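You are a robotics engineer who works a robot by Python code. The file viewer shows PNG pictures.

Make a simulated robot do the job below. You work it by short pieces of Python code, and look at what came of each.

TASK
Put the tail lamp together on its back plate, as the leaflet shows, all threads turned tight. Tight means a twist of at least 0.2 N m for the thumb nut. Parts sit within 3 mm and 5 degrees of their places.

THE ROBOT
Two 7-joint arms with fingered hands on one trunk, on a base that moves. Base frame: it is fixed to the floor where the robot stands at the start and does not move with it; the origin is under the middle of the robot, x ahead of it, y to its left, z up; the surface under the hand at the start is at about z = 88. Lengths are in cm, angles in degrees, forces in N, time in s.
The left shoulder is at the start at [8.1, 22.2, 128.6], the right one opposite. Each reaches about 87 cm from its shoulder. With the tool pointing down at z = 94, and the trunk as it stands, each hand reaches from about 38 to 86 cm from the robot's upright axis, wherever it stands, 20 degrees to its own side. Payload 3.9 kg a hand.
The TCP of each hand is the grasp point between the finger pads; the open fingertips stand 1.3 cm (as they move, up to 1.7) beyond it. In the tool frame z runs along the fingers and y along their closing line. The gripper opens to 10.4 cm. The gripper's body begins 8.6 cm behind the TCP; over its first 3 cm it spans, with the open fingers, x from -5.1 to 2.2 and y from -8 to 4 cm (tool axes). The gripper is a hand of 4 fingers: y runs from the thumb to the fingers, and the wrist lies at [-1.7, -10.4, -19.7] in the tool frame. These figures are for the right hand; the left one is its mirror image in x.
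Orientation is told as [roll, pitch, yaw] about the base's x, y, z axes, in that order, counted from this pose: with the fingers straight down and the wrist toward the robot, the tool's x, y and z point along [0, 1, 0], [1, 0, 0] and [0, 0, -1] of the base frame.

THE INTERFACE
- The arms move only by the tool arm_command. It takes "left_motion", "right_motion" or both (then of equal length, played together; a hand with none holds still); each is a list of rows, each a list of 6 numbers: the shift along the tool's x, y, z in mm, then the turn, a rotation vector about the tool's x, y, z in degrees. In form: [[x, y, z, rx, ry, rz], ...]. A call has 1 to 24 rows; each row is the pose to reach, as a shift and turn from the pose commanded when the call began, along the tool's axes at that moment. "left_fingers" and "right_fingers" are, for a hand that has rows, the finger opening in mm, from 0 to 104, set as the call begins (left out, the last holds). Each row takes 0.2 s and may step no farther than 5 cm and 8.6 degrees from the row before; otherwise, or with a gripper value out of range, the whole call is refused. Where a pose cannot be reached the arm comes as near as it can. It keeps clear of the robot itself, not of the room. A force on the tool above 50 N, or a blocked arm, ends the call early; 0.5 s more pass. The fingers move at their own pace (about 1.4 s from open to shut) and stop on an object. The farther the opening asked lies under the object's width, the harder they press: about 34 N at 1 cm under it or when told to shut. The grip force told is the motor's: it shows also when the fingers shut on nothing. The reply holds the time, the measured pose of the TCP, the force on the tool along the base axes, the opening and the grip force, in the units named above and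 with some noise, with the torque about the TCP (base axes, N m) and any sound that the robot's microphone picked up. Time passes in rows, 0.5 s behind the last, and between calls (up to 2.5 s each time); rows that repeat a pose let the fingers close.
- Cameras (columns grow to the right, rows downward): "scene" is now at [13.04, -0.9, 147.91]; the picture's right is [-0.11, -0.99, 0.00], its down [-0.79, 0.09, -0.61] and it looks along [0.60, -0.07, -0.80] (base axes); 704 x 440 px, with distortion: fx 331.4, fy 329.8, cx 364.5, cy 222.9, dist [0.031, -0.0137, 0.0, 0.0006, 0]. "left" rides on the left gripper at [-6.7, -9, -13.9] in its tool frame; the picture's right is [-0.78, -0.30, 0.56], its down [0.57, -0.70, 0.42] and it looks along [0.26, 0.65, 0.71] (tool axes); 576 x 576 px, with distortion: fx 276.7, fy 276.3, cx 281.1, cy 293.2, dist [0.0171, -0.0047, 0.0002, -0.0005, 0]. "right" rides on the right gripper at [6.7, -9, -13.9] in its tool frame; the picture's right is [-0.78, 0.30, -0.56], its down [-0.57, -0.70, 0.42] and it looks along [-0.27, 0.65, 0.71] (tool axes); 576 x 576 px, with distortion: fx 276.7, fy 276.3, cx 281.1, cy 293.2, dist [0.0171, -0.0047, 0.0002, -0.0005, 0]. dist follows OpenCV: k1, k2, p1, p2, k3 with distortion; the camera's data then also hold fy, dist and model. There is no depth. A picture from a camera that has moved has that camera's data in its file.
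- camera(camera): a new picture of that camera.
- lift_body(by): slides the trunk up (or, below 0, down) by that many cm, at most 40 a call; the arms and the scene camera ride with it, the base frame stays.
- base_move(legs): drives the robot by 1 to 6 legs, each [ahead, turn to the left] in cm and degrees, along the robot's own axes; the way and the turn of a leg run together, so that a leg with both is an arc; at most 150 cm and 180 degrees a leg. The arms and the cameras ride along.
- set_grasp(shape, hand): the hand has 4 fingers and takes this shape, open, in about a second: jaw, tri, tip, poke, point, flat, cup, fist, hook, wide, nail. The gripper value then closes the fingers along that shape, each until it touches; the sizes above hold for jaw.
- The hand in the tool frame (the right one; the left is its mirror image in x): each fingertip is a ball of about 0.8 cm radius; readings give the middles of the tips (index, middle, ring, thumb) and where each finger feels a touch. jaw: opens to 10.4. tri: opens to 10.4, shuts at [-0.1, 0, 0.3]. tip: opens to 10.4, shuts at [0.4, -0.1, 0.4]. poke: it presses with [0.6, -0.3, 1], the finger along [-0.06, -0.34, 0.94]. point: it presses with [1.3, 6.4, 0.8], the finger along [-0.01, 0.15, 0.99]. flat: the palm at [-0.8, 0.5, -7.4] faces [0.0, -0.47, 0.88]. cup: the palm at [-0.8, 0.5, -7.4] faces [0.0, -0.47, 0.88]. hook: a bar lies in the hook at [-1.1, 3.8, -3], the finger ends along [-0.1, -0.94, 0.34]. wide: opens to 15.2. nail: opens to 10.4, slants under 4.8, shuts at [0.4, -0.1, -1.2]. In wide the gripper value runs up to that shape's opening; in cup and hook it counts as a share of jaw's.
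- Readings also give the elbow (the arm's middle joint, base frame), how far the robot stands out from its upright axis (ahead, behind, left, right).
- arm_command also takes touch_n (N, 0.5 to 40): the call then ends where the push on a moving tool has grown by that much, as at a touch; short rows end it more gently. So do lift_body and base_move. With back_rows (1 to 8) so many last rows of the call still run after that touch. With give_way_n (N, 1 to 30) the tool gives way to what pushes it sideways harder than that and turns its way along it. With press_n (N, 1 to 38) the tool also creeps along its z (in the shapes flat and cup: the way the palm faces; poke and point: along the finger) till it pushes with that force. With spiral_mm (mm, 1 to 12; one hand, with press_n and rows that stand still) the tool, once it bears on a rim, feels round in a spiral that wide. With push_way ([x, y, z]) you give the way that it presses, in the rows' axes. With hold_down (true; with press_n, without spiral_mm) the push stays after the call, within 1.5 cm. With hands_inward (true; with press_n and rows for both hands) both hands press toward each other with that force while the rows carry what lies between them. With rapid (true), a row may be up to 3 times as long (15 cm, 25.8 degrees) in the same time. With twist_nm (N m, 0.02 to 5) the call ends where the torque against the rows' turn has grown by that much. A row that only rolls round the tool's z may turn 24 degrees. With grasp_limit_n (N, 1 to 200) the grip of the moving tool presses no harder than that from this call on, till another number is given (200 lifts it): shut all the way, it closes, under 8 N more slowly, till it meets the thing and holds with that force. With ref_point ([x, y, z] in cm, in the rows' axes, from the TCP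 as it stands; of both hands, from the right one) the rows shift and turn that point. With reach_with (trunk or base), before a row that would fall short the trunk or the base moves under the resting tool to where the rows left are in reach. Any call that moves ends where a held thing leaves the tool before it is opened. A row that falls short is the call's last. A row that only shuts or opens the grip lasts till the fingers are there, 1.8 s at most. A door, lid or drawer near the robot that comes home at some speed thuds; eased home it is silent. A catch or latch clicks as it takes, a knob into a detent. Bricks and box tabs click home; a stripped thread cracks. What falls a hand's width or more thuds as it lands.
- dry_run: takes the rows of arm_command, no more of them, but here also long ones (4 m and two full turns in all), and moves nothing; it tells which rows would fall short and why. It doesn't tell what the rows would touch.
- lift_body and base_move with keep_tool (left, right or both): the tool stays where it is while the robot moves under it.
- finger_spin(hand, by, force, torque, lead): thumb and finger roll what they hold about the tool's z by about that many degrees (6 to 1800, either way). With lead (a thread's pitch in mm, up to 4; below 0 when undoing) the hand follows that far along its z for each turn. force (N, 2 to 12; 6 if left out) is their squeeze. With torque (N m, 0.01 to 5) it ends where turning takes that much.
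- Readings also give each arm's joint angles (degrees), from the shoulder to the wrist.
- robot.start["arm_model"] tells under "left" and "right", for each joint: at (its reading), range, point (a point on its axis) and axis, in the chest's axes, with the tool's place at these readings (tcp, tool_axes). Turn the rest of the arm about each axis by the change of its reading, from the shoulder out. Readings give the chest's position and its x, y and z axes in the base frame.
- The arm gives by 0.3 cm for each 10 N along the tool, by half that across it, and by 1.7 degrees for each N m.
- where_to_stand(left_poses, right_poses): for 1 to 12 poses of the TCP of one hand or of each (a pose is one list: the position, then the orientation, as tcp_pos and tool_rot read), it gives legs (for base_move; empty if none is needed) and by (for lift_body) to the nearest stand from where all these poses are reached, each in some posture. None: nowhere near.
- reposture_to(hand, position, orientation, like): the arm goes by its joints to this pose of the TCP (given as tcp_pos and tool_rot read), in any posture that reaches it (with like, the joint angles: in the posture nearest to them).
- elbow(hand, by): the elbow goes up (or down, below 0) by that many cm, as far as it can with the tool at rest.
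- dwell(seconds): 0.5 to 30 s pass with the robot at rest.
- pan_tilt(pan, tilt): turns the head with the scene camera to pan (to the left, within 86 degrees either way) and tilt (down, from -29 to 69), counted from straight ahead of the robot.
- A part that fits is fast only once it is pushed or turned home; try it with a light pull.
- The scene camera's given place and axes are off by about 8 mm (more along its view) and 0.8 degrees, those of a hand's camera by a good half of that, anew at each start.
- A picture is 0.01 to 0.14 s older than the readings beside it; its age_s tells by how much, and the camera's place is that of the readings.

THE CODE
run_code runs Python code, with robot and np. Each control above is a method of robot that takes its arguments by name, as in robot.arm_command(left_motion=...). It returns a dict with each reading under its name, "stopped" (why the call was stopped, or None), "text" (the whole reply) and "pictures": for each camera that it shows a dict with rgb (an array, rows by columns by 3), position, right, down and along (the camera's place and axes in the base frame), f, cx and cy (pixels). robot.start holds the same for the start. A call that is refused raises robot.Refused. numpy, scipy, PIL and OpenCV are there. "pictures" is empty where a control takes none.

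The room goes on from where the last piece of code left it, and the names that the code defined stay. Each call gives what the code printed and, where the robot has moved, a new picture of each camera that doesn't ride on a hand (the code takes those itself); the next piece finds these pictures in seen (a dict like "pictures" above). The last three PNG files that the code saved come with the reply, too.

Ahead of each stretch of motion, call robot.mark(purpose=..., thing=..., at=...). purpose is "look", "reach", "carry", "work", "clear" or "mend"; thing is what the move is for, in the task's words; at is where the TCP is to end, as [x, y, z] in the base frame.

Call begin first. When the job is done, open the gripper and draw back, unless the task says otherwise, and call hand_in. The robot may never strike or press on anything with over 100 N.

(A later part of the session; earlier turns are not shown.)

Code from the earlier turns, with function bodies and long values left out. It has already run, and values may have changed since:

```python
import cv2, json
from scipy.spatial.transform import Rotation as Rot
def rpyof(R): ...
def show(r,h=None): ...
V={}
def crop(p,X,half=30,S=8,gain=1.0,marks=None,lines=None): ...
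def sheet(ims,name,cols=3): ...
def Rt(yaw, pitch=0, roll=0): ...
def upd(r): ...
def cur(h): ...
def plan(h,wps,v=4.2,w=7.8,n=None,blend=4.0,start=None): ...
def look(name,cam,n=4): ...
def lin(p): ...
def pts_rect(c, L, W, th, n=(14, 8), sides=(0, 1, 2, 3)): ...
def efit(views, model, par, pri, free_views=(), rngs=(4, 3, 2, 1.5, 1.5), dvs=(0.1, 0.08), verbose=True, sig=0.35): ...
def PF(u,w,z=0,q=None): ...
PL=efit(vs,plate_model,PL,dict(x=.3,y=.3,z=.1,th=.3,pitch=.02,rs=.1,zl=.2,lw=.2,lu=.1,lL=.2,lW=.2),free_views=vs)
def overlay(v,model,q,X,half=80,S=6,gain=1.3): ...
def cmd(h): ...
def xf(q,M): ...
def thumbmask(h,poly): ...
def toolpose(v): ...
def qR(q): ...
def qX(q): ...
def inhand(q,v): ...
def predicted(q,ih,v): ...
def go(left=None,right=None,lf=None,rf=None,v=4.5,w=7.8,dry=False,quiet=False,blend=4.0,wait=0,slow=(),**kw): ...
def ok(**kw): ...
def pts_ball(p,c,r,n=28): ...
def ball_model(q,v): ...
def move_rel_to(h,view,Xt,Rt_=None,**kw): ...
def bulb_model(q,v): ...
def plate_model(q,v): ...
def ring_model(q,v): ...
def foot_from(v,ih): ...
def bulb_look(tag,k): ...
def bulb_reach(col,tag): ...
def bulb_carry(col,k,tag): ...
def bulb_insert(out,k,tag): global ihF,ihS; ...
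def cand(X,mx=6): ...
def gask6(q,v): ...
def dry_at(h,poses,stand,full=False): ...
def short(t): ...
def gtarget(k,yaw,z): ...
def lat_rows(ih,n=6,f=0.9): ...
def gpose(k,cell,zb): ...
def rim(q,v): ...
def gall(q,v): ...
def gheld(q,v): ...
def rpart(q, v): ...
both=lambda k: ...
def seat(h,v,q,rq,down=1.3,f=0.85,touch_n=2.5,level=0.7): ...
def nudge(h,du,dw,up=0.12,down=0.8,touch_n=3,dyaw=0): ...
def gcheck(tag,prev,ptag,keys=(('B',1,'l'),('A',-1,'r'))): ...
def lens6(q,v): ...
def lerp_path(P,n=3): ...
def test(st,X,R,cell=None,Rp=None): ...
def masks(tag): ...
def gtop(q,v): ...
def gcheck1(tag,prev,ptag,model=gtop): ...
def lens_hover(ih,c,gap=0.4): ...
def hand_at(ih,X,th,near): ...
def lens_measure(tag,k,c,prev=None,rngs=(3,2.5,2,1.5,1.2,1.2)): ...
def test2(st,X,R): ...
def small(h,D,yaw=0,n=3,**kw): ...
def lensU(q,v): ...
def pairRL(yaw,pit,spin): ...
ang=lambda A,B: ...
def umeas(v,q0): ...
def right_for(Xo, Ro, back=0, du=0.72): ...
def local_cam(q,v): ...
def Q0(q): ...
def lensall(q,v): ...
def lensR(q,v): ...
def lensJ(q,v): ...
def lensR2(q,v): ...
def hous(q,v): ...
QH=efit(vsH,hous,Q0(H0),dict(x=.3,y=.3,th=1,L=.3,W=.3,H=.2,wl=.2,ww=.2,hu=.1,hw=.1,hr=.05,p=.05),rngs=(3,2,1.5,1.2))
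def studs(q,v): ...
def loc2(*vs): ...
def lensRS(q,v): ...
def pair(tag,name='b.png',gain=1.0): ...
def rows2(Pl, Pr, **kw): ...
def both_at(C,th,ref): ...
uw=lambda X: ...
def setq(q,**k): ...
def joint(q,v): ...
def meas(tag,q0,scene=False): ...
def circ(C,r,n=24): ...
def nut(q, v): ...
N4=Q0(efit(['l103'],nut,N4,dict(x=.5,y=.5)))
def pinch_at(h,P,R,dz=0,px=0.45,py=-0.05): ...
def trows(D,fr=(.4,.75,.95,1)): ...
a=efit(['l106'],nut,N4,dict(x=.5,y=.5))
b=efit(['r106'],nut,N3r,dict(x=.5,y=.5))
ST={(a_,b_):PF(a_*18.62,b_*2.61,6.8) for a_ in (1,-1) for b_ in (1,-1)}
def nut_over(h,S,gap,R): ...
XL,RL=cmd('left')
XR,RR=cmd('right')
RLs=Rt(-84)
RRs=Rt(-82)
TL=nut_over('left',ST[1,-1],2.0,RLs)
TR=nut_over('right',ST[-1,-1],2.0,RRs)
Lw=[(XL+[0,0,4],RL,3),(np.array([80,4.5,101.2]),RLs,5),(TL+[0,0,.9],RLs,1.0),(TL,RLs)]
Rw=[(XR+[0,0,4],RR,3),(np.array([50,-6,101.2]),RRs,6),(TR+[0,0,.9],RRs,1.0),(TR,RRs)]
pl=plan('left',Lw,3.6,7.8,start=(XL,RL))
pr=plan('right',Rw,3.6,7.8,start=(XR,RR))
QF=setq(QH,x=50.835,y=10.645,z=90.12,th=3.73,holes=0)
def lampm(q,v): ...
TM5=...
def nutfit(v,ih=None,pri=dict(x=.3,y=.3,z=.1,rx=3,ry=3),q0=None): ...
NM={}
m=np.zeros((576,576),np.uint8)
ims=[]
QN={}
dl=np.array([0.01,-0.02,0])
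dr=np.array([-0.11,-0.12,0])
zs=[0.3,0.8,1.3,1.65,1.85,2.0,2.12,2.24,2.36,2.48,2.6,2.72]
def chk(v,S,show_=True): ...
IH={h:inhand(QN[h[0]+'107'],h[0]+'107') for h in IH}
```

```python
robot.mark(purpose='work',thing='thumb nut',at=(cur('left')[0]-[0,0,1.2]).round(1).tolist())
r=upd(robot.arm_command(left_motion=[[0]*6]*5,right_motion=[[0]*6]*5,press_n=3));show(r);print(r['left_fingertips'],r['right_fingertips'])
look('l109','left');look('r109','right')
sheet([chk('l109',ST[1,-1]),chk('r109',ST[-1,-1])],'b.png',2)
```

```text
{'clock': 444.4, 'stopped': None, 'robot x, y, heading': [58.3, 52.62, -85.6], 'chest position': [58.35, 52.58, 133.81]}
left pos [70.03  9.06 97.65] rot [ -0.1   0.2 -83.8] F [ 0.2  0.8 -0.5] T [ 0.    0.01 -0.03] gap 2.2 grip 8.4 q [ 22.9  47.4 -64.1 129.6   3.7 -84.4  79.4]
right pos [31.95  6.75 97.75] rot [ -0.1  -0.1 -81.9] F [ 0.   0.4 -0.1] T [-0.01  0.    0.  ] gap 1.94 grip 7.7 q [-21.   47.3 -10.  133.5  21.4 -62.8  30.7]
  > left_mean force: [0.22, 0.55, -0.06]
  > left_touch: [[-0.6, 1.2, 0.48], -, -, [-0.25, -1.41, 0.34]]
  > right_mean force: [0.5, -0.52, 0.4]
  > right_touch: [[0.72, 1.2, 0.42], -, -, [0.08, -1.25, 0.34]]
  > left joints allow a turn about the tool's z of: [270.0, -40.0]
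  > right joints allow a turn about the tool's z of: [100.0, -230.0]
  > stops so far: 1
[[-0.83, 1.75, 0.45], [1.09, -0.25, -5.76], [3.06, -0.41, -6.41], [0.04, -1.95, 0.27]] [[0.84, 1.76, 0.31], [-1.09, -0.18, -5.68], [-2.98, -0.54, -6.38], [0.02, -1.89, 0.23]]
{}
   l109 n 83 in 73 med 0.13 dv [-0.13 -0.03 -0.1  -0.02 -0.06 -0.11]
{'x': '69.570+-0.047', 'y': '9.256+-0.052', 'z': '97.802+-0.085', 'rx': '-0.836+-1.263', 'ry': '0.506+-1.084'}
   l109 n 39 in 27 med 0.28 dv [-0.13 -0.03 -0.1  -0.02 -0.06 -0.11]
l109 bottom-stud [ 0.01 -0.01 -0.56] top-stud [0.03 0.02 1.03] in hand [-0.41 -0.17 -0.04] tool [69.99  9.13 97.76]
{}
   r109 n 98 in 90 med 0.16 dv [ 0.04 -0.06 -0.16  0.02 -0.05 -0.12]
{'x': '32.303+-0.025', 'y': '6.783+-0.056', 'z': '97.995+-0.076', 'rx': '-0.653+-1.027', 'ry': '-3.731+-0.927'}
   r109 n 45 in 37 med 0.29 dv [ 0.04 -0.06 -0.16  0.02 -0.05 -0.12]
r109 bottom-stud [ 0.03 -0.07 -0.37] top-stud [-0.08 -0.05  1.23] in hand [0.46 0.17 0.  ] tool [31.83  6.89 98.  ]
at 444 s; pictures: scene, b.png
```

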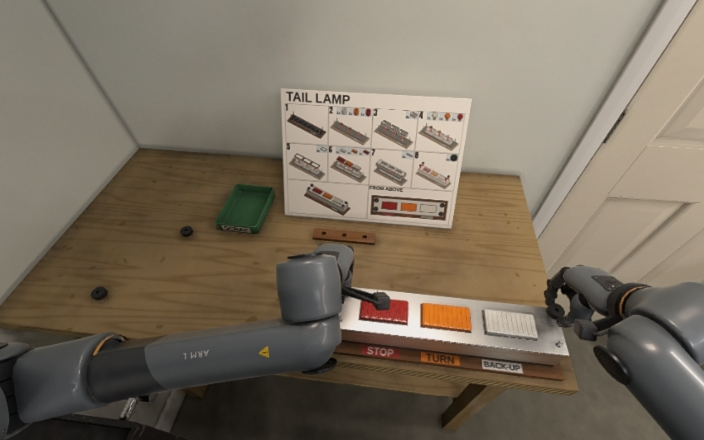

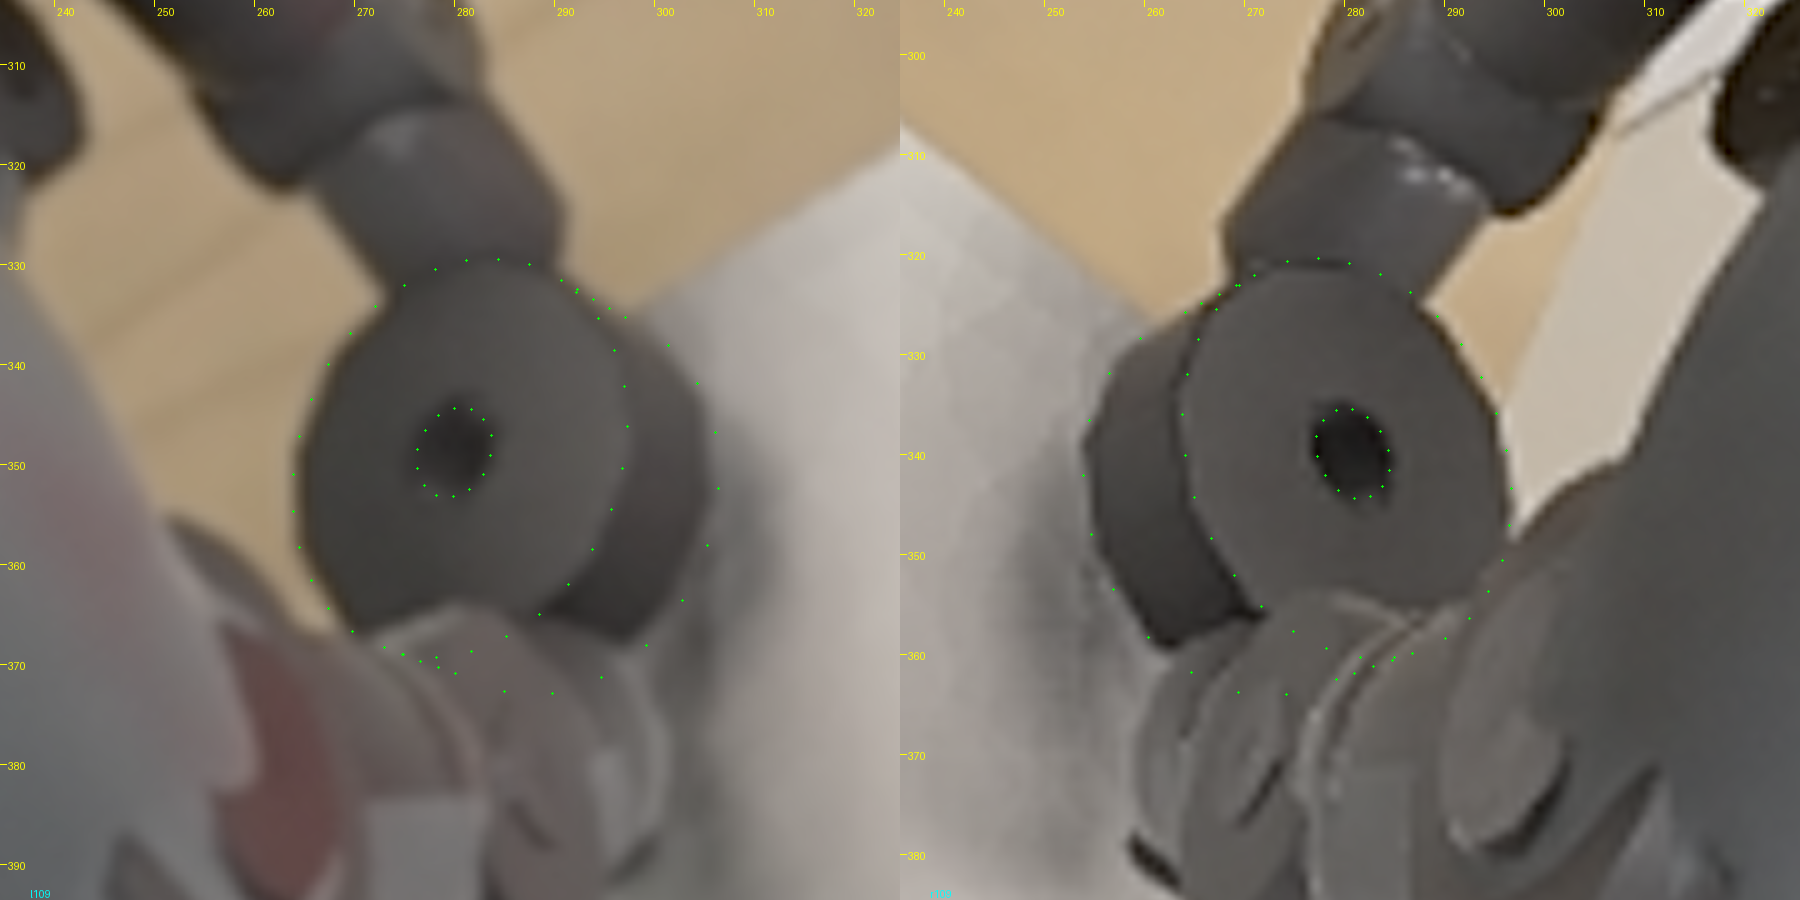

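```python
r=upd(robot.arm_command(left_motion=[[0]*6]*5,right_motion=[[0]*6]*5,press_n=3));show(r);print(r['left_fingertips'],r['right_fingertips'])
look('l110','left');look('r110','right')
sheet([chk('l110',ST[1,-1]),chk('r110',ST[-1,-1])],'b.png',2)
```

```text
{'clock': 445.9, 'stopped': None, 'robot x, y, heading': [58.3, 52.62, -85.6], 'chest position': [58.48, 52.57, 133.81]}
left pos [69.86  8.99 97.32] rot [ -0.2   0.  -83.8] F [0.7 0.1 4.3] T [0.02 0.02 0.04] gap 2.14 grip 7.8 q [ 22.7  47.2 -64.3 129.2   3.2 -83.9  79.6]
right pos [31.87  6.81 97.44] rot [  0.   -0.2 -81.9] F [ 2.7 -1.   2.4] T [-0.01  0.03 -0.02] gap 1.89 grip 8.2 q [-21.1  47.  -10.5 132.9  20.9 -62.1  30.6]
  > left_mean force: [0.21, 1.1, 2.35]
  > left_touch: [[-0.54, 1.17, 0.44], -, -, [-0.25, -1.37, 0.27]]
  > right_mean force: [0.83, -0.92, 0.57]
  > right_touch: [[0.72, 1.2, 0.41], -, -, [0.12, -1.16, 0.34]]
  > left joints allow a turn about the tool's z of: [270.0, -40.0]
  > right joints allow a turn about the tool's z of: [100.0, -230.0]
  > stops so far: 1
[[-0.83, 1.75, 0.45], [1.09, -0.25, -5.76], [3.06, -0.41, -6.41], [0.07, -1.99, 0.31]] [[0.84, 1.76, 0.31], [-1.09, -0.18, -5.68], [-2.98, -0.54, -6.38], [-0.03, -1.78, 0.28]]
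{}
   l110 n 85 in 73 med 0.13 dv [-0.01 -0.07 -0.04  0.01 -0.04 -0.12]
{'x': '69.585+-0.045', 'y': '9.257+-0.051', 'z': '97.555+-0.083', 'rx': '-0.424+-1.261', 'ry': '-0.357+-0.997'}
   l110 n 38 in 28 med 0.24 dv [-0.01 -0.07 -0.04  0.01 -0.04 -0.12]
l110 bottom-stud [ 0.05  0.01 -0.81] top-stud [0.04 0.02 0.79] in hand [-0.37 -0.15 -0.05] tool [69.97  9.15 97.51]
{}
   r110 n 98 in 86 med 0.15 dv [ 0.01  0.01 -0.23  0.01 -0.06 -0.13]
{'x': '32.395+-0.026', 'y': '6.757+-0.059', 'z': '97.553+-0.079', 'rx': '-2.093+-1.058', 'ry': '-1.978+-0.978'}
   r110 n 45 in 35 med 0.29 dv [ 0.01  0.01 -0.23  0.01 -0.06 -0.13]
r110 bottom-stud [ 0.07 -0.13 -0.81] top-stud [ 0.01 -0.07  0.79] in hand [ 0.5   0.22 -0.02] tool [31.87  6.91 97.53]
at 446 s; pictures: scene, b.png
```

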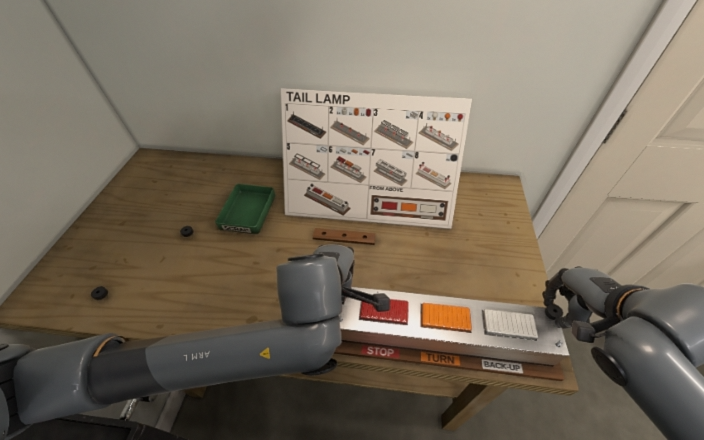

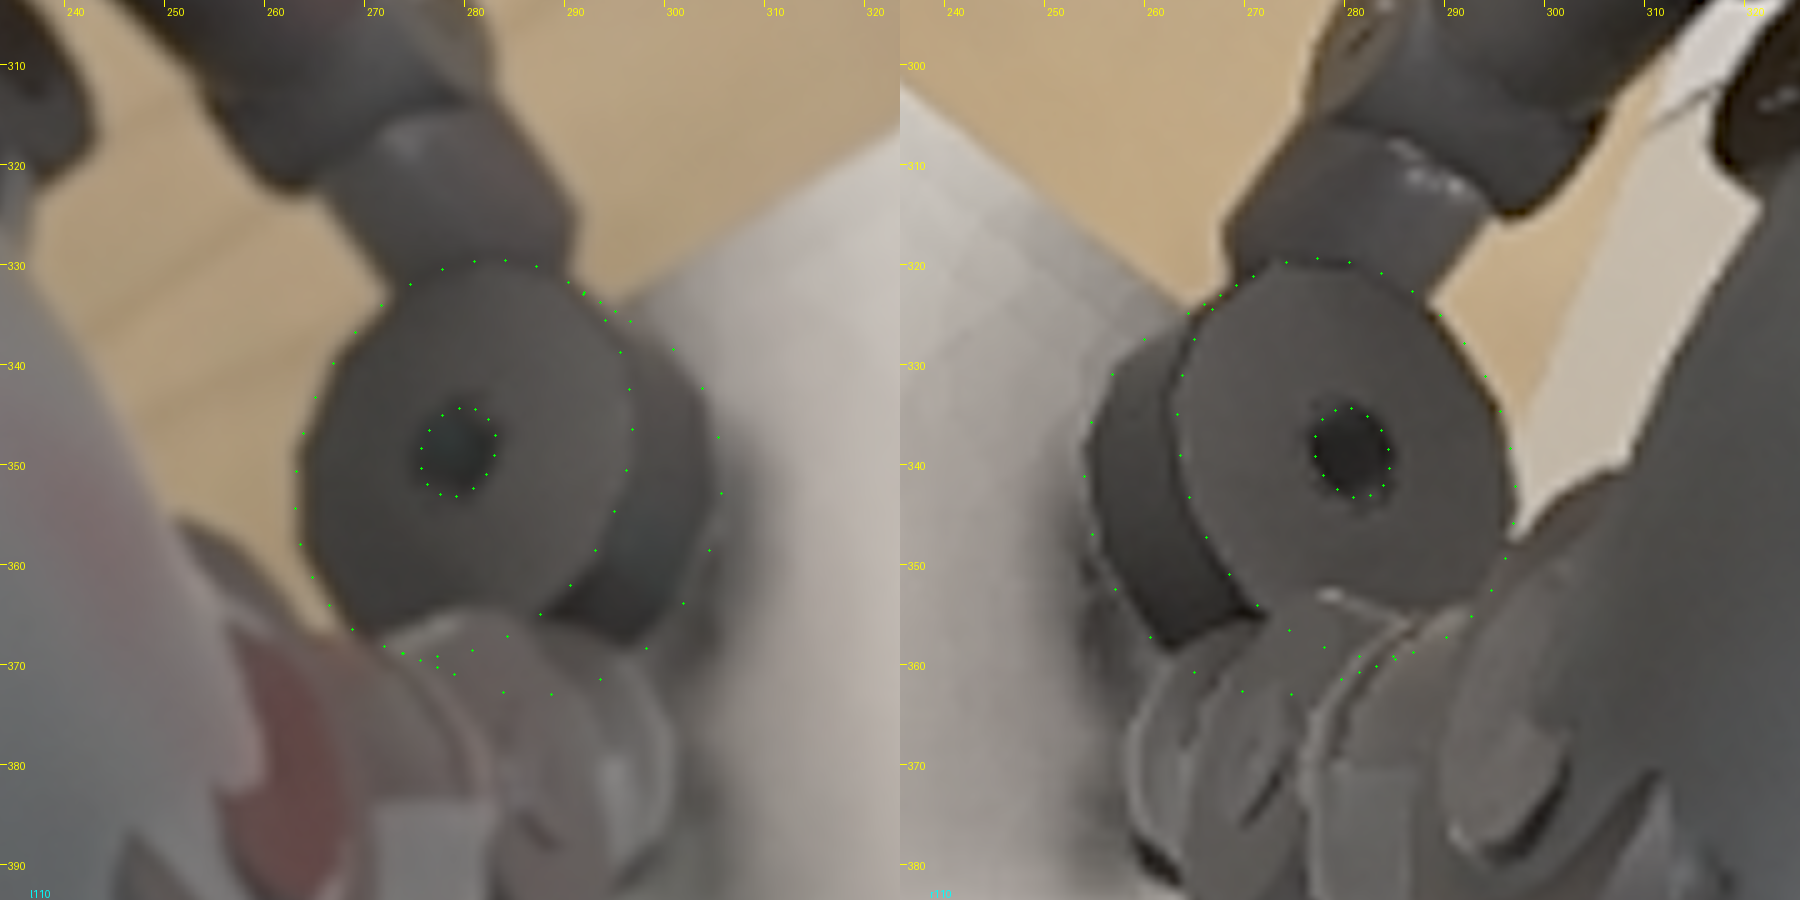

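```python
r=upd(robot.finger_spin(hand='left',by=720,force=6,torque=0.25,lead=1.25));show(r,'left');print(r['text'][-600:]);print(r['left_fingertips'])
look('l111','left')
def chk2(v,S,z0):
    h=V[v]['cam'];V[v]['mask']=thumbmask(h,TM5);V[v]['seats']=[]
    efit([v],lampm,QF,{},free_views=[v],verbose=False)
    q=nutfit(v,q0=setq(N4,x=S[0],y=S[1],z=z0),pri=dict(x=.02,y=.02,z=.5));QN[v]=q;print(v,'top z %.3f'%q['z'],'in hand',inhand(q,v)[0].round(3),'tool',toolpose(v)[0])
    return overlay(v,nut,q,qX(q),45,10,1.6)
sheet([chk2('l110',ST[1,-1],97.55),chk2('l111',ST[1,-1],97.35)],'b.png',2)
```

```text
{'clock': 487.8, 'stopped': None, 'robot x, y, heading': [58.3, 52.62, -85.6], 'chest position': [58.34, 52.55, 133.64]}
left pos [69.67  9.18 97.22] rot [ 0.5 -0.9 95.4] F [ 0.3  0.4 -0.6] T [0. 0. 0.] gap 3.15 grip 0.0 q [  51.7   34.4  -58.8   93.5   96.5 -107.4 -111.7]
  > left_mean force: [0.18, -0.44, -0.01]
  > right_mean force: [0.8, -1.94, 0.74]
  > right_touch: [[0.66, 1.15, 0.43], -, -, [0.0, -1.24, 0.29]]
  > stops so far: 1
  > fingers rolled: 720.0
  > strokes: 5

right_fingertips: [[0.84, 1.76, 0.31], [-1.09, -0.18, -5.68], [-2.98, -0.54, -6.38], [0.03, -1.88, 0.25]]
right_touch: [[0.66, 1.15, 0.43], -, -, [0.0, -1.24, 0.29]]
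right_joint angles: [-21.1, 47.0, -10.5, 132.9, 20.9, -62.2, 30.7]
right_elbow: [15.93, 49.45, 114.52]
trunk travel left (down, up): [-79.1, 14.9]
robot x, y, heading: [58.3, 52.62, -85.6]
stands out: [60.4, 24.4, 40.0, 50.8]
chest position: [58.34, 52.55, 133.64]
chest axes: [[0.0816, -0.9967, -0.0004], [0.9967, 0.0816, -0.0002], [0.0002, -0.0004, 1.0]]
head pan, tilt: [5.9, 49.9]
stops so far: 1
fingers rolled: 720.0
strokes: 5
[[-0.92, 2.31, 0.46], [1.19, -0.41, -4.61], [2.98, -0.67, -5.39], [-0.05, -2.38, 0.29]]
{'x': '69.559+-0.016', 'y': '9.255+-0.017', 'z': '97.590+-0.029'}
   l110 n 36 in 26 med 0.35 dv [-0.01 -0.07 -0.04  0.01 -0.04 -0.12]
l110 top z 97.590 in hand [-0.4  -0.15 -0.08] tool [69.97  9.15 97.51]
{'x': '69.536+-0.016', 'y': '9.236+-0.017', 'z': '97.286+-0.028'}
   l111 n 38 in 28 med 0.34 dv [-0.06 -0.2   0.02 -0.03 -0.04 -0.12]
l111 top z 97.286 in hand [ 0.22 -0.06 -0.1 ] tool [69.75  9.32 97.18]
at 488 s; pictures: scene, b.png
```

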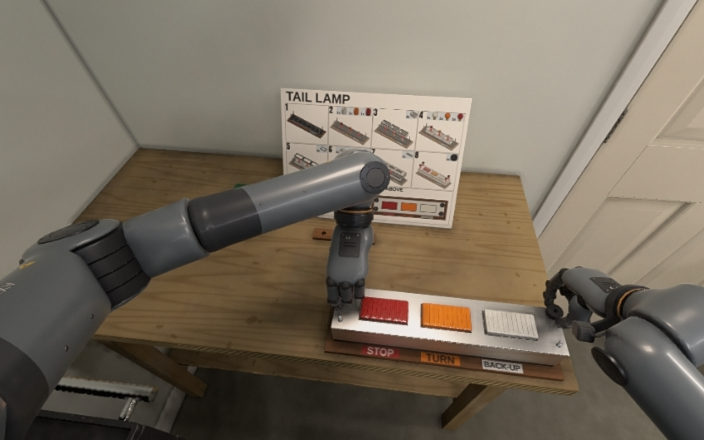

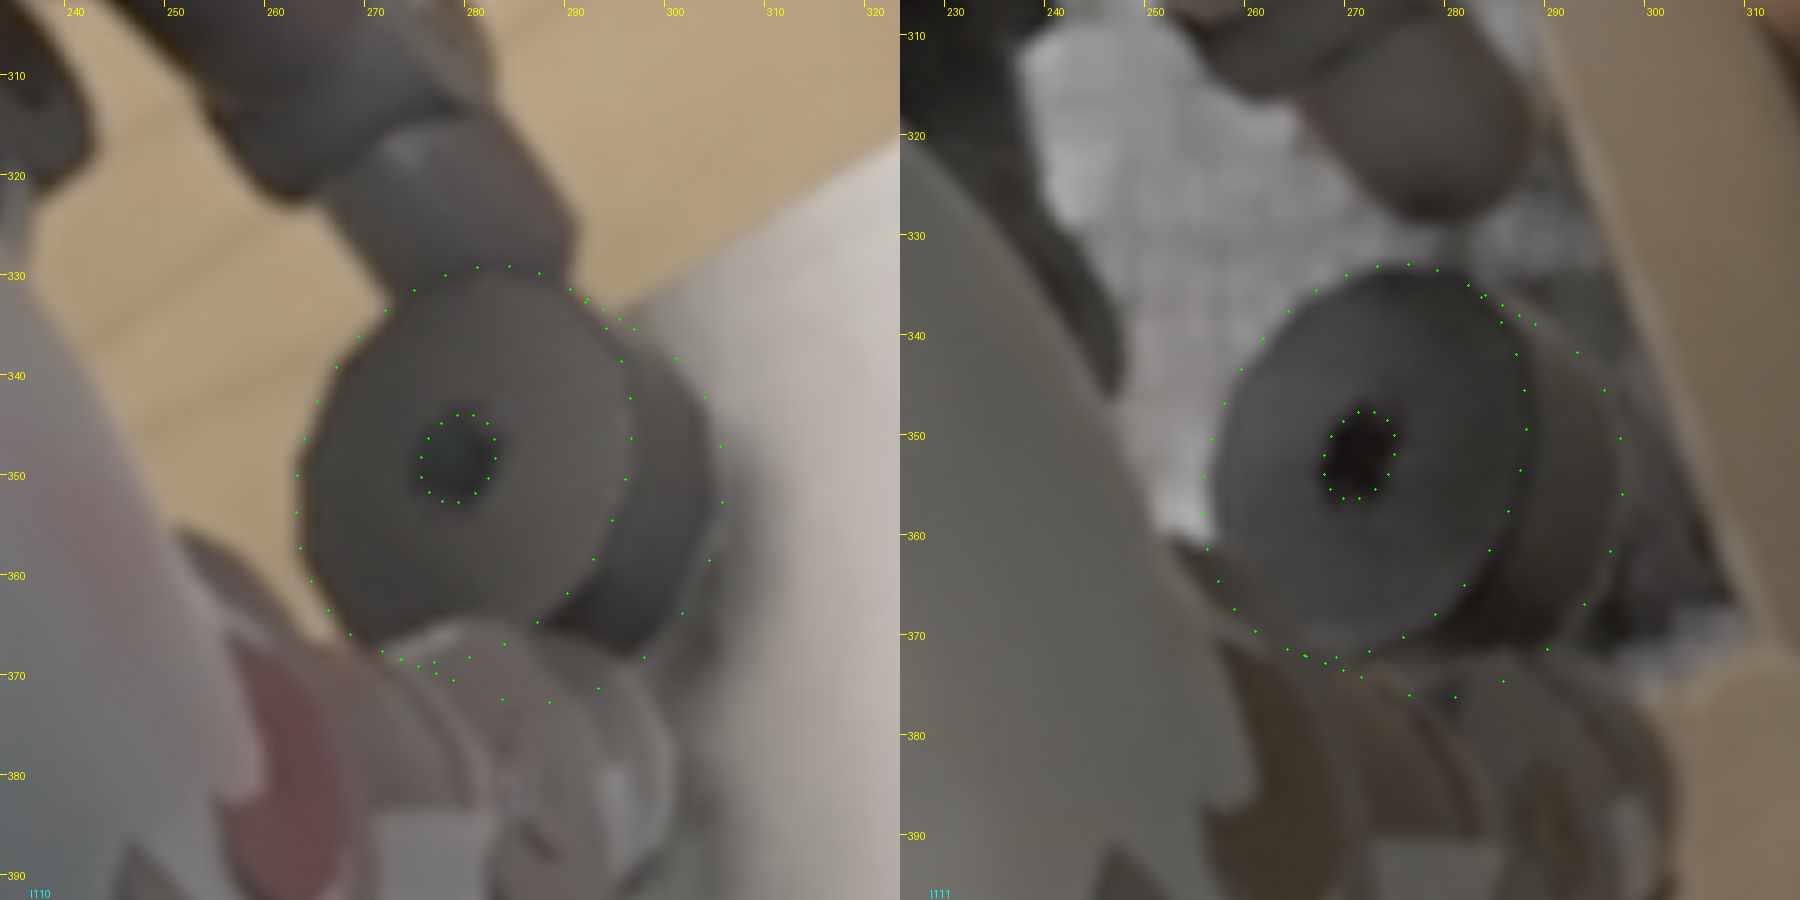

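```python
PC={'left':np.array([-0.42,-0.13,-0.08]),'right':np.array([0.47,0.10,-0.04])}   # nut's top centre in the tool frame when pinched
def prof(ang,step,ramp=(0.3,0.55,0.8)):
    a=abs(ang);n=1
    while True:
        s=np.ones(n)
        for i,f in enumerate(ramp):
            if i<n: s[i]=min(s[i],f);s[n-1-i]=min(s[n-1-i],f)
        if s.sum()*step>=a: break
        n+=1
    return np.cumsum(s)/s.sum()*ang
def turn(h,ang,shift=(0,0,0),step=15,dry=False,still=0,tilt=(0,0),**kw):
    A=prof(ang,step);assert len(A)+still<=24,len(A)
    rows=[[*(10*np.array(shift,float)*min(1,(i+1)/2)).round(3).tolist(),0,0,round(float(a),2)] for i,a in enumerate(A)]
    rows+=[rows[-1]]*still
    if dry:
        d=robot.dry_run(**{h+'_motion':rows},ref_point=PC[h].tolist());print(len(rows),d['text'][:600]);return d
    r=upd(robot.arm_command(**{h+'_motion':rows},ref_point=PC[h].tolist(),**kw));show(r,h);return r
Xc,Rc_=cmd('left');print(Xc,rpyof(Rc_))
sh=inhand(QN['l111'],'l111')[0]-PC['left'];print(sh)
try: d=turn('left',-200,sh,dry=True)
except Exception as e: print(e)
```

```text
[69.67  9.27 97.21] [ 0.63 -0.87 95.43]
[ 0.64  0.07 -0.03]
17 every row is in reach
left fingertips at the last pose, as now bent (base frame): [[70.0, 6.8, 96.7], [70.8, 9.9, 101.8], [72.4, 11.1, 102.6], [68.8, 11.4, 97.0]]
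at 488 s; pictures: scene
```

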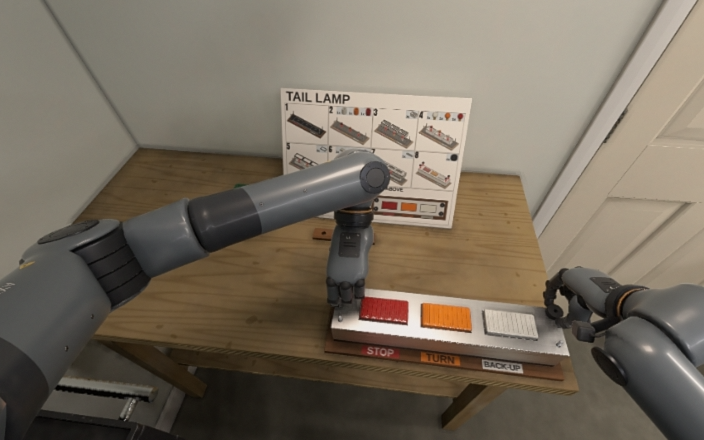

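```python
def turn(h,ang,shift=(0,0,0),step=15,dry=False,still=0,level=True,ramp=(0.3,0.55,0.8),**kw):
    # ang>0: clockwise seen from above, about the nut's axis; shift in the tool frame (cm), made in the first two rows
    A=prof(ang,step,ramp);assert len(A)+still<=24,len(A)
    X,R=cmd(h);zt=R.T@[0,0,-1.0];w_=np.cross([0,0,1.0],zt)*level;rows=[]
    for i,a in enumerate(A):
        f=min(1,(i+1)/2);v_=(Rot.from_rotvec(w_*f)*Rot.from_rotvec([0,0,np.radians(a)])).as_rotvec();n=np.linalg.norm(v_)
        if abs(a)>90 and v_[2]*a<0: v_=v_/n*(n-2*np.pi)
        rows.append(np.r_[10*np.array(shift,float)*f,np.degrees(v_)].round(3).tolist())
    rows+=[rows[-1]]*still
    if dry:
        d=robot.dry_run(**{h+'_motion':rows},ref_point=PC[h].tolist());print(len(rows),d['text'][:600]);return d
    r=upd(robot.arm_command(**{h+'_motion':rows},ref_point=PC[h].tolist(),**kw));show(r,h);return r
try:
    r=turn('left',-200,[0.64,0.07,0.05],touch_n=None) if False else turn('left',-200,[0.64,0.07,0.05])
    look('l112','left');sheet([chk2('l112',ST[1,-1],97.29)],'b.png',1)
except robot.Refused as e: print('refused',e)
```

```text
{'clock': 491.6, 'stopped': None, 'robot x, y, heading': [58.3, 52.62, -85.6], 'chest position': [58.44, 52.42, 133.91]}
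left pos [69.99  9.29 97.14] rot [  0.1  -0.2 -64.6] F [ 0.4  0.  -0.5] T [ 0.01 -0.03  0.  ] gap 3.15 grip 0.1 q [  5.7  21.6 -51.  120.7 -18.3 -96.9  72.2]
  > right_touch: [[0.79, 1.22, 0.38], -, -, [0.13, -1.15, 0.31]]
  > left joints allow a turn about the tool's z of: [290.0, -40.0]
  > stops so far: 1
{'x': '69.549+-0.018', 'y': '9.249+-0.014', 'z': '97.453+-0.028'}
   l112 n 35 in 23 med 0.35 dv [-0.1   0.04 -0.17  0.01 -0.05 -0.11]
l112 top z 97.453 in hand [-0.38 -0.18 -0.2 ] tool [69.97  9.25 97.25]
at 492 s; pictures: scene, b.png
```

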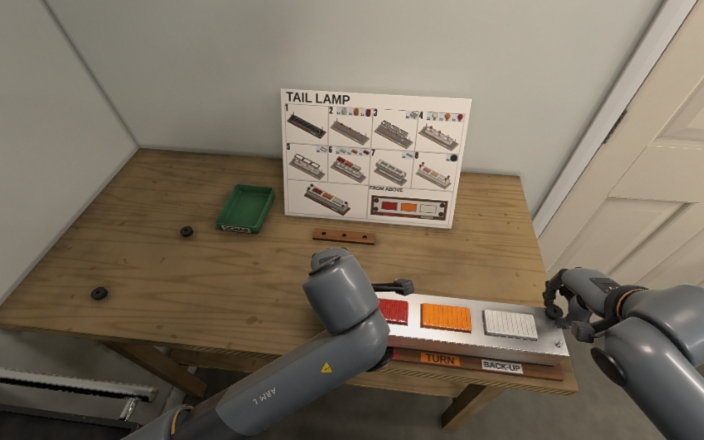

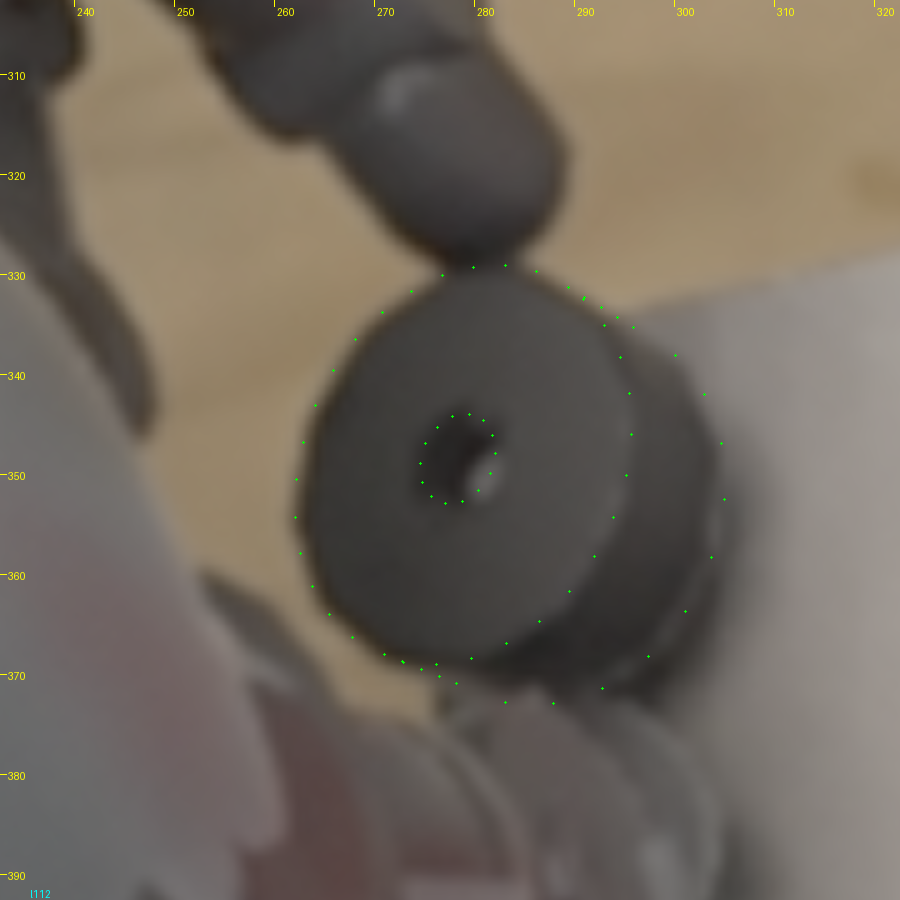

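```python
def turn(h,ang,shift=(0,0,0),step=15,dry=False,still=0,level=True,ramp=(0.3,0.55,0.8),fing=None,lead=0.0,quiet=False,**kw):
    # ang>0: clockwise seen from above, about the nut's axis; shift in the tool frame (cm), made in the first two rows
    A=prof(ang,step,ramp)
    X,R=cmd(h);zt=R.T@[0,0,-1.0];w_=np.cross([0,0,1.0],zt)*level;rows=[]
    for i,a in enumerate(A):
        f=min(1,(i+1)/2);v_=(Rot.from_rotvec(w_*f)*Rot.from_rotvec([0,0,np.radians(a)])).as_rotvec();n=np.linalg.norm(v_)
        if abs(a)>90 and v_[2]*a<0: v_=v_/n*(n-2*np.pi)
        rows.append(np.r_[10*(np.array(shift,float)*f+zt*lead*a/360),np.degrees(v_)].round(3).tolist())
    rows+=[rows[-1]]*still
    if fing is not None: rows=[[0]*6]+rows;kw[h+'_fingers']=fing
    assert len(rows)<=24,len(rows)
    if dry:
        d=robot.dry_run(**{h+'_motion':rows},ref_point=PC[h].tolist());print(len(rows),d['text'][:400]);return 'every row is in reach' in d['text']
    r=upd(robot.arm_command(**{h+'_motion':rows},ref_point=PC[h].tolist(),**kw))
    if not quiet: show(r,h);print('   tips',r[h+'_fingertips'][0],r[h+'_fingertips'][3],'axis',(cur(h)[0]+cur(h)[1]@PC[h]).round(2))
    return r
if turn('left',230,dry=True):
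    try: r=turn('left',230,fing=0,lead=0.1,grasp_limit_n=12,twist_nm=0.12)
    except robot.Refused as e:
        print('refused',e);r=turn('left',230,fing=0,grasp_limit_n=12,twist_nm=0.12)
    look('l113','left');sheet([chk2('l113',ST[1,-1],97.29)],'b.png',1)
```

```text
19 every row is in reach
left fingertips at the last pose, as now bent (base frame): [[70.9, 11.2, 96.7], [68.0, 9.7, 101.8], [66.1, 10.1, 102.6], [68.1, 7.3, 96.9]]
{'clock': 496.6, 'stopped': None, 'robot x, y, heading': [58.3, 52.62, -85.6], 'chest position': [58.46, 52.43, 133.88]}
left pos [69.19  9.44 97.06] rot [ 0.2  0.  65.2] F [2.8 0.6 2.1] T [-0.02 -0.05  0.06] gap 1.93 grip 11.9 q [  70.6   34.2  -82.5   94.9  102.4 -102.4 -134. ]
  > left_touch: [[-0.67, 1.04, 0.42], -, -, [-0.05, -1.43, 0.28]]
  > right_touch: [[0.65, 1.22, 0.37], -, -, [0.05, -1.23, 0.27]]
  > left joints allow a turn about the tool's z of: [60.0, -250.0]
  > stops so far: 1
   tips [-0.8, 1.53, 0.38] [0.0, -1.98, 0.3] axis [69.52  9.15 97.14]
{'x': '69.547+-0.016', 'y': '9.240+-0.019', 'z': '97.396+-0.032'}
   l113 n 31 in 14 med 0.72 dv [-0.15 -0.05  0.03  0.02 -0.03  0.05]
l113 top z 97.396 in hand [-0.48 -0.14 -0.27] tool [69.17  9.57 97.13]
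at 497 s; pictures: scene, b.png
```

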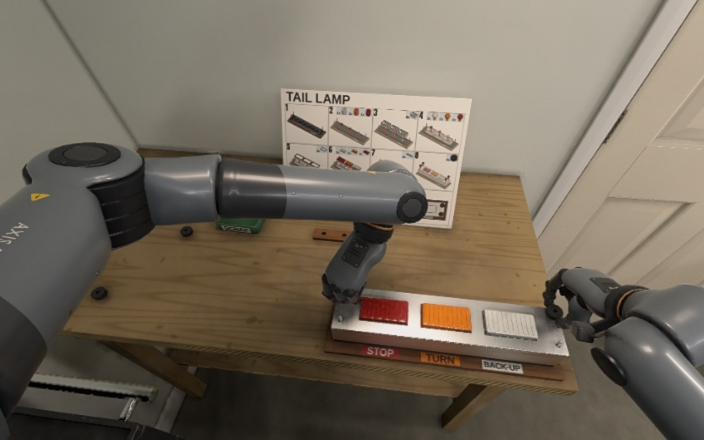

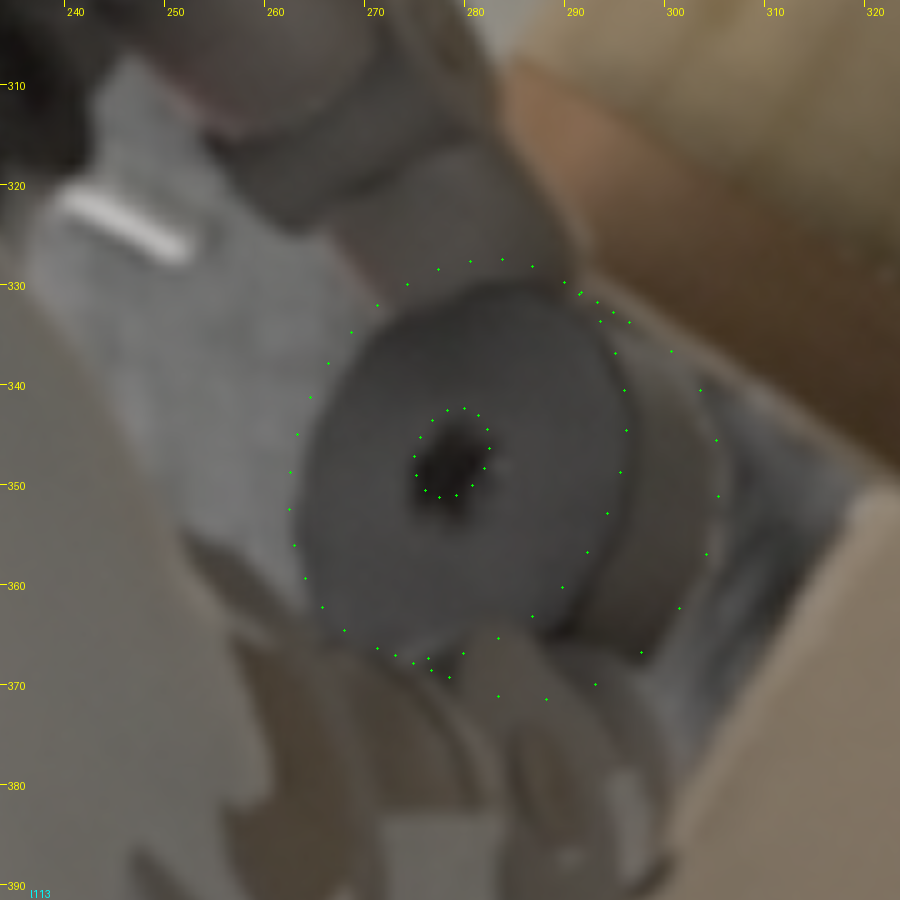

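```python
NV=[114]
def back(h,ang,S,z0,openmm=32):
    r=turn(h,-ang,fing=openmm,quiet=True)
    v=h[0]+str(NV[0]);NV[0]+=1;look(v,h);im=chk2(v,S,z0);print('   back:',r['stopped'],r[h+'_tool_rot'],r[h+'_finger_gap'],'F',r[h+'_wrist_force'],'T',r[h+'_ft_torque'])
    return r,v,im
def fwd(h,ang,shift=(0,0,0),tw=0.12,g=12,**kw):
    r=turn(h,ang,shift,fing=0,lead=0.1,grasp_limit_n=g,twist_nm=tw,quiet=True,**kw)
    print('   fwd:',r['stopped'],r[h+'_tcp_pos'],r[h+'_tool_rot'],'gap',r[h+'_finger_gap'],'grip',r[h+'_gripper_force'],'F',r[h+'_wrist_force'],'T',r[h+'_ft_torque'],r[h+'_fingertips'][0],r[h+'_fingertips'][3])
    return r
ims=[]
for k in range(3):
    r,v,im=back('left',230,ST[1,-1],97.35);ims.append(im)
    if r['stopped']: break
    r=fwd('left',230)
    if r['stopped']: break
sheet([i.resize((600,600)) for i in ims],'b.png',3)
```

```text
{'x': '69.548+-0.018', 'y': '9.246+-0.014', 'z': '97.402+-0.028'}
   l114 n 35 in 26 med 0.32 dv [-0.16  0.03 -0.02  0.02 -0.08 -0.12]
l114 top z 97.402 in hand [-0.32 -0.23 -0.12] tool [69.94  9.17 97.29]
   back: None [0.0, -0.1, -64.4] 3.1 F [-0.2, 0.4, 0.5] T [-0.02, 0.0, -0.02]
   fwd: None [69.28, 9.52, 97.05] [0.1, -0.1, 65.5] gap 1.94 grip 11.8 F [2.5, 0.5, 2.4] T [-0.01, -0.03, 0.05] [-0.83, 1.48, 0.45] [0.1, -1.89, 0.33]
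{'x': '69.548+-0.019', 'y': '9.250+-0.016', 'z': '97.331+-0.028'}
   l115 n 31 in 21 med 0.38 dv [-0.07 -0.02 -0.04  0.04 -0.05 -0.11]
l115 top z 97.331 in hand [-0.3  -0.15 -0.16] tool [69.89  9.24 97.17]
   back: None [-0.1, 0.0, -64.8] 3.18 F [-0.6, -0.6, -0.1] T [0.01, 0.01, 0.01]
   fwd: None [69.27, 9.56, 96.88] [0.0, -0.1, 66.0] gap 1.87 grip 12.1 F [3.4, -0.4, 1.8] T [0.01, -0.04, 0.03] [-0.77, 1.5, 0.34] [-0.06, -1.96, 0.27]
{'x': '69.545+-0.018', 'y': '9.243+-0.014', 'z': '97.266+-0.028'}
   l116 n 32 in 24 med 0.23 dv [-0.13 -0.05 -0.08  0.    0.    0.03]
l116 top z 97.266 in hand [-0.29 -0.13 -0.21] tool [69.86  9.25 97.06]
   back: None [-0.1, -0.1, -64.6] 3.28 F [0.2, 0.0, 0.0] T [0.01, 0.0, 0.03]
   fwd: None [69.2, 9.44, 96.92] [0.2, 0.0, 65.8] gap 1.91 grip 11.9 F [2.1, -1.3, 1.6] T [0.03, -0.06, 0.12] [-0.72, 1.53, 0.36] [-0.05, -1.92, 0.3]
at 529 s; pictures: scene, b.png
```

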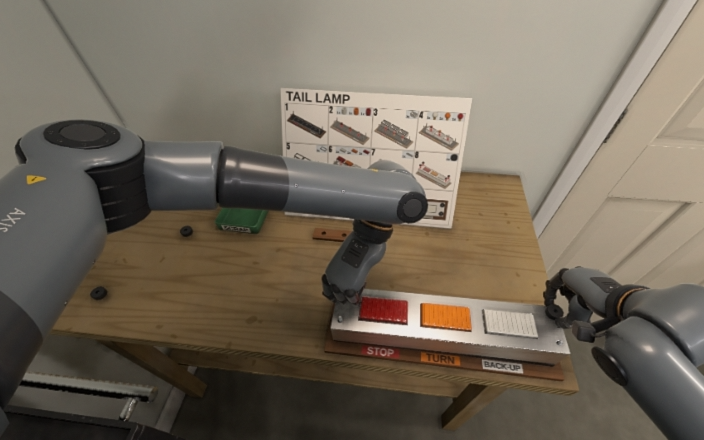

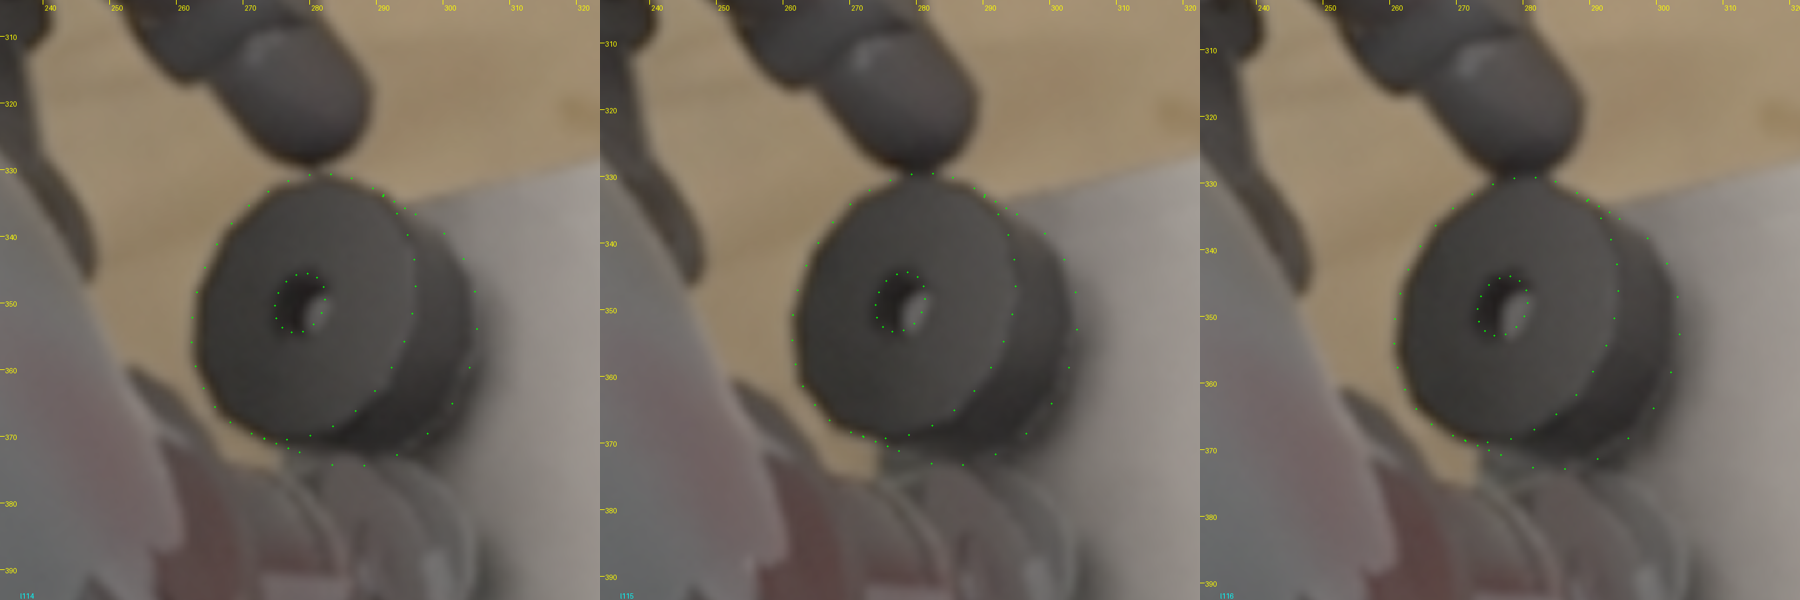

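```python
def tmean(r,h):
    return [ (k,v) for k,v in r.items() if h in k and 'mean' in k]
if turn('left',40,dry=True,step=3.5,ramp=(.6,)):
    r=turn('left',40,step=3.5,ramp=(.6,),fing=0,grasp_limit_n=22,twist_nm=0.2,still=0);print(r['text'])
```

```text
13 every row is in reach
left fingertips at the last pose, as now bent (base frame): [[71.1, 9.5, 96.5], [68.6, 10.5, 102.6], [67.6, 12.1, 103.3], [67.7, 8.8, 96.6]]
{'clock': 531.8, 'stopped': None, 'robot x, y, heading': [58.3, 52.62, -85.6], 'chest position': [58.51, 52.4, 133.92]}
left pos [69.38  9.44 96.88] rot [ 0.4 -0.2 25.6] F [ 3.3 -2.  -0.5] T [ 0.01 -0.05  0.13] gap 1.63 grip 22.2 q [  79.4   32.1  -95.7  104.1   90.9 -102.2 -160.2]
  > left_touch: [[-0.73, 1.07, 0.41], -, -, [-0.13, -1.3, 0.29]]
  > right_touch: [[0.67, 1.3, 0.38], -, -, [0.21, -1.44, 0.45]]
  > left joints allow a turn about the tool's z of: [20.0, -290.0]
  > stops so far: 1
   tips [-0.72, 1.53, 0.36] [-0.09, -1.78, 0.31] axis [69.44  9.   96.96]
clock: 531.8
left_tcp_pos: [69.38, 9.44, 96.88]
left_tool_rot: [0.4, -0.2, 25.6]
left_wrist_force: [3.3, -2.0, -0.5]
left_ft_torque: [0.01, -0.05, 0.13]
left_finger_gap: 1.63
left_gripper_force: 22.2
left_shape: tip
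left_fingertips: [[-0.72, 1.53, 0.36], [1.03, -0.25, -5.69], [2.97, -0.54, -6.42], [-0.09, -1.78, 0.31]]
left_touch: [[-0.73, 1.07, 0.41], -, -, [-0.13, -1.3, 0.29]]
left_joint angles: [79.4, 32.1, -95.7, 104.1, 90.9, -102.2, -160.2]
left_elbow: [89.33, 17.67, 131.48]
right_tcp_pos: [31.83, 6.7, 97.36]
right_tool_rot: [-0.1, 0.0, -81.9]
right_wrist_force: [0.4, -0.6, 1.4]
right_ft_torque: [0.03, -0.06, -0.01]
right_finger_gap: 2.13
right_gripper_force: 7.9
right_shape: tip
right_fingertips: [[0.84, 1.76, 0.31], [-1.09, -0.18, -5.68], [-2.98, -0.54, -6.38], [0.12, -1.88, 0.26]]
right_touch: [[0.67, 1.3, 0.38], -, -, [0.21, -1.44, 0.45]]
right_joint angles: [-21.1, 47.0, -10.6, 132.7, 20.8, -62.0, 30.6]
right_elbow: [15.48, 49.43, 114.53]
left joints allow a turn about the tool's z of: [20.0, -290.0]
trunk travel left (down, up): [-79.1, 14.9]
robot x, y, heading: [58.3, 52.62, -85.6]
stands out: [55.8, 24.4, 34.4, 50.7]
chest position: [58.51, 52.4, 133.92]
chest axes: [[0.0815, -0.9967, -0.0008], [0.9967, 0.0815, -0.0005], [0.0006, -0.0008, 1.0]]
head pan, tilt: [5.9, 49.9]
stops so far: 1
at 532 s; pictures: scene
```

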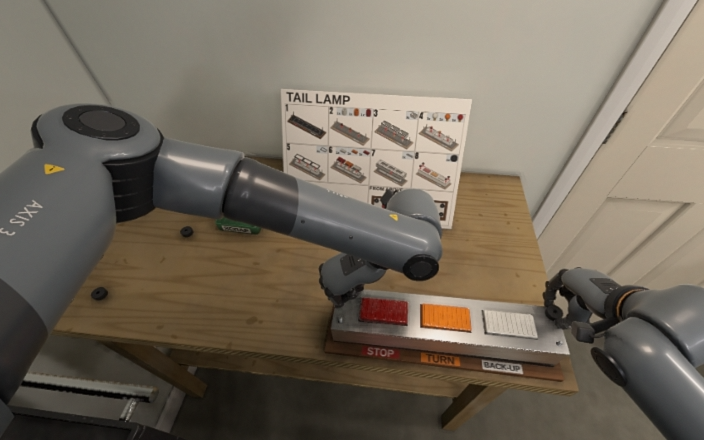

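```python
r,v,im=back('left',260,ST[1,-1],97.2);im.save('b.png')
q=efit([v],joint,QF,dict(z=.3),free_views=[v]) if False else None
if not r['stopped']:
    r=fwd('left',150,shift=(0,0,-0.05),tw=0.28,g=22,step=7.5,ramp=(.5,))
```

```text
{'x': '69.543+-0.017', 'y': '9.238+-0.016', 'z': '97.171+-0.029'}
   l117 n 29 in 22 med 0.32 dv [ 0.03 -0.15 -0.13 -0.07  0.1   0.12]
l117 top z 97.171 in hand [-0.31 -0.23 -0.13] tool [69.9   9.1  97.04]
   back: None [0.0, -0.1, -74.7] 3.37 F [-0.2, -0.5, 0.1] T [0.0, 0.04, 0.03]
   fwd: stopped in row 20 (left hand): the torque grew by the amount asked; the commanded pose is now the measured one [69.24, 8.66, 96.9] [0.4, -0.2, 152.6] gap 2.0 grip 22.8 F [1.7, 0.6, 0.2] T [0.0, 0.01, 0.25] [-0.85, 1.45, 0.32] [-0.15, -1.95, 0.29]
at 545 s; pictures: scene, b.png
```

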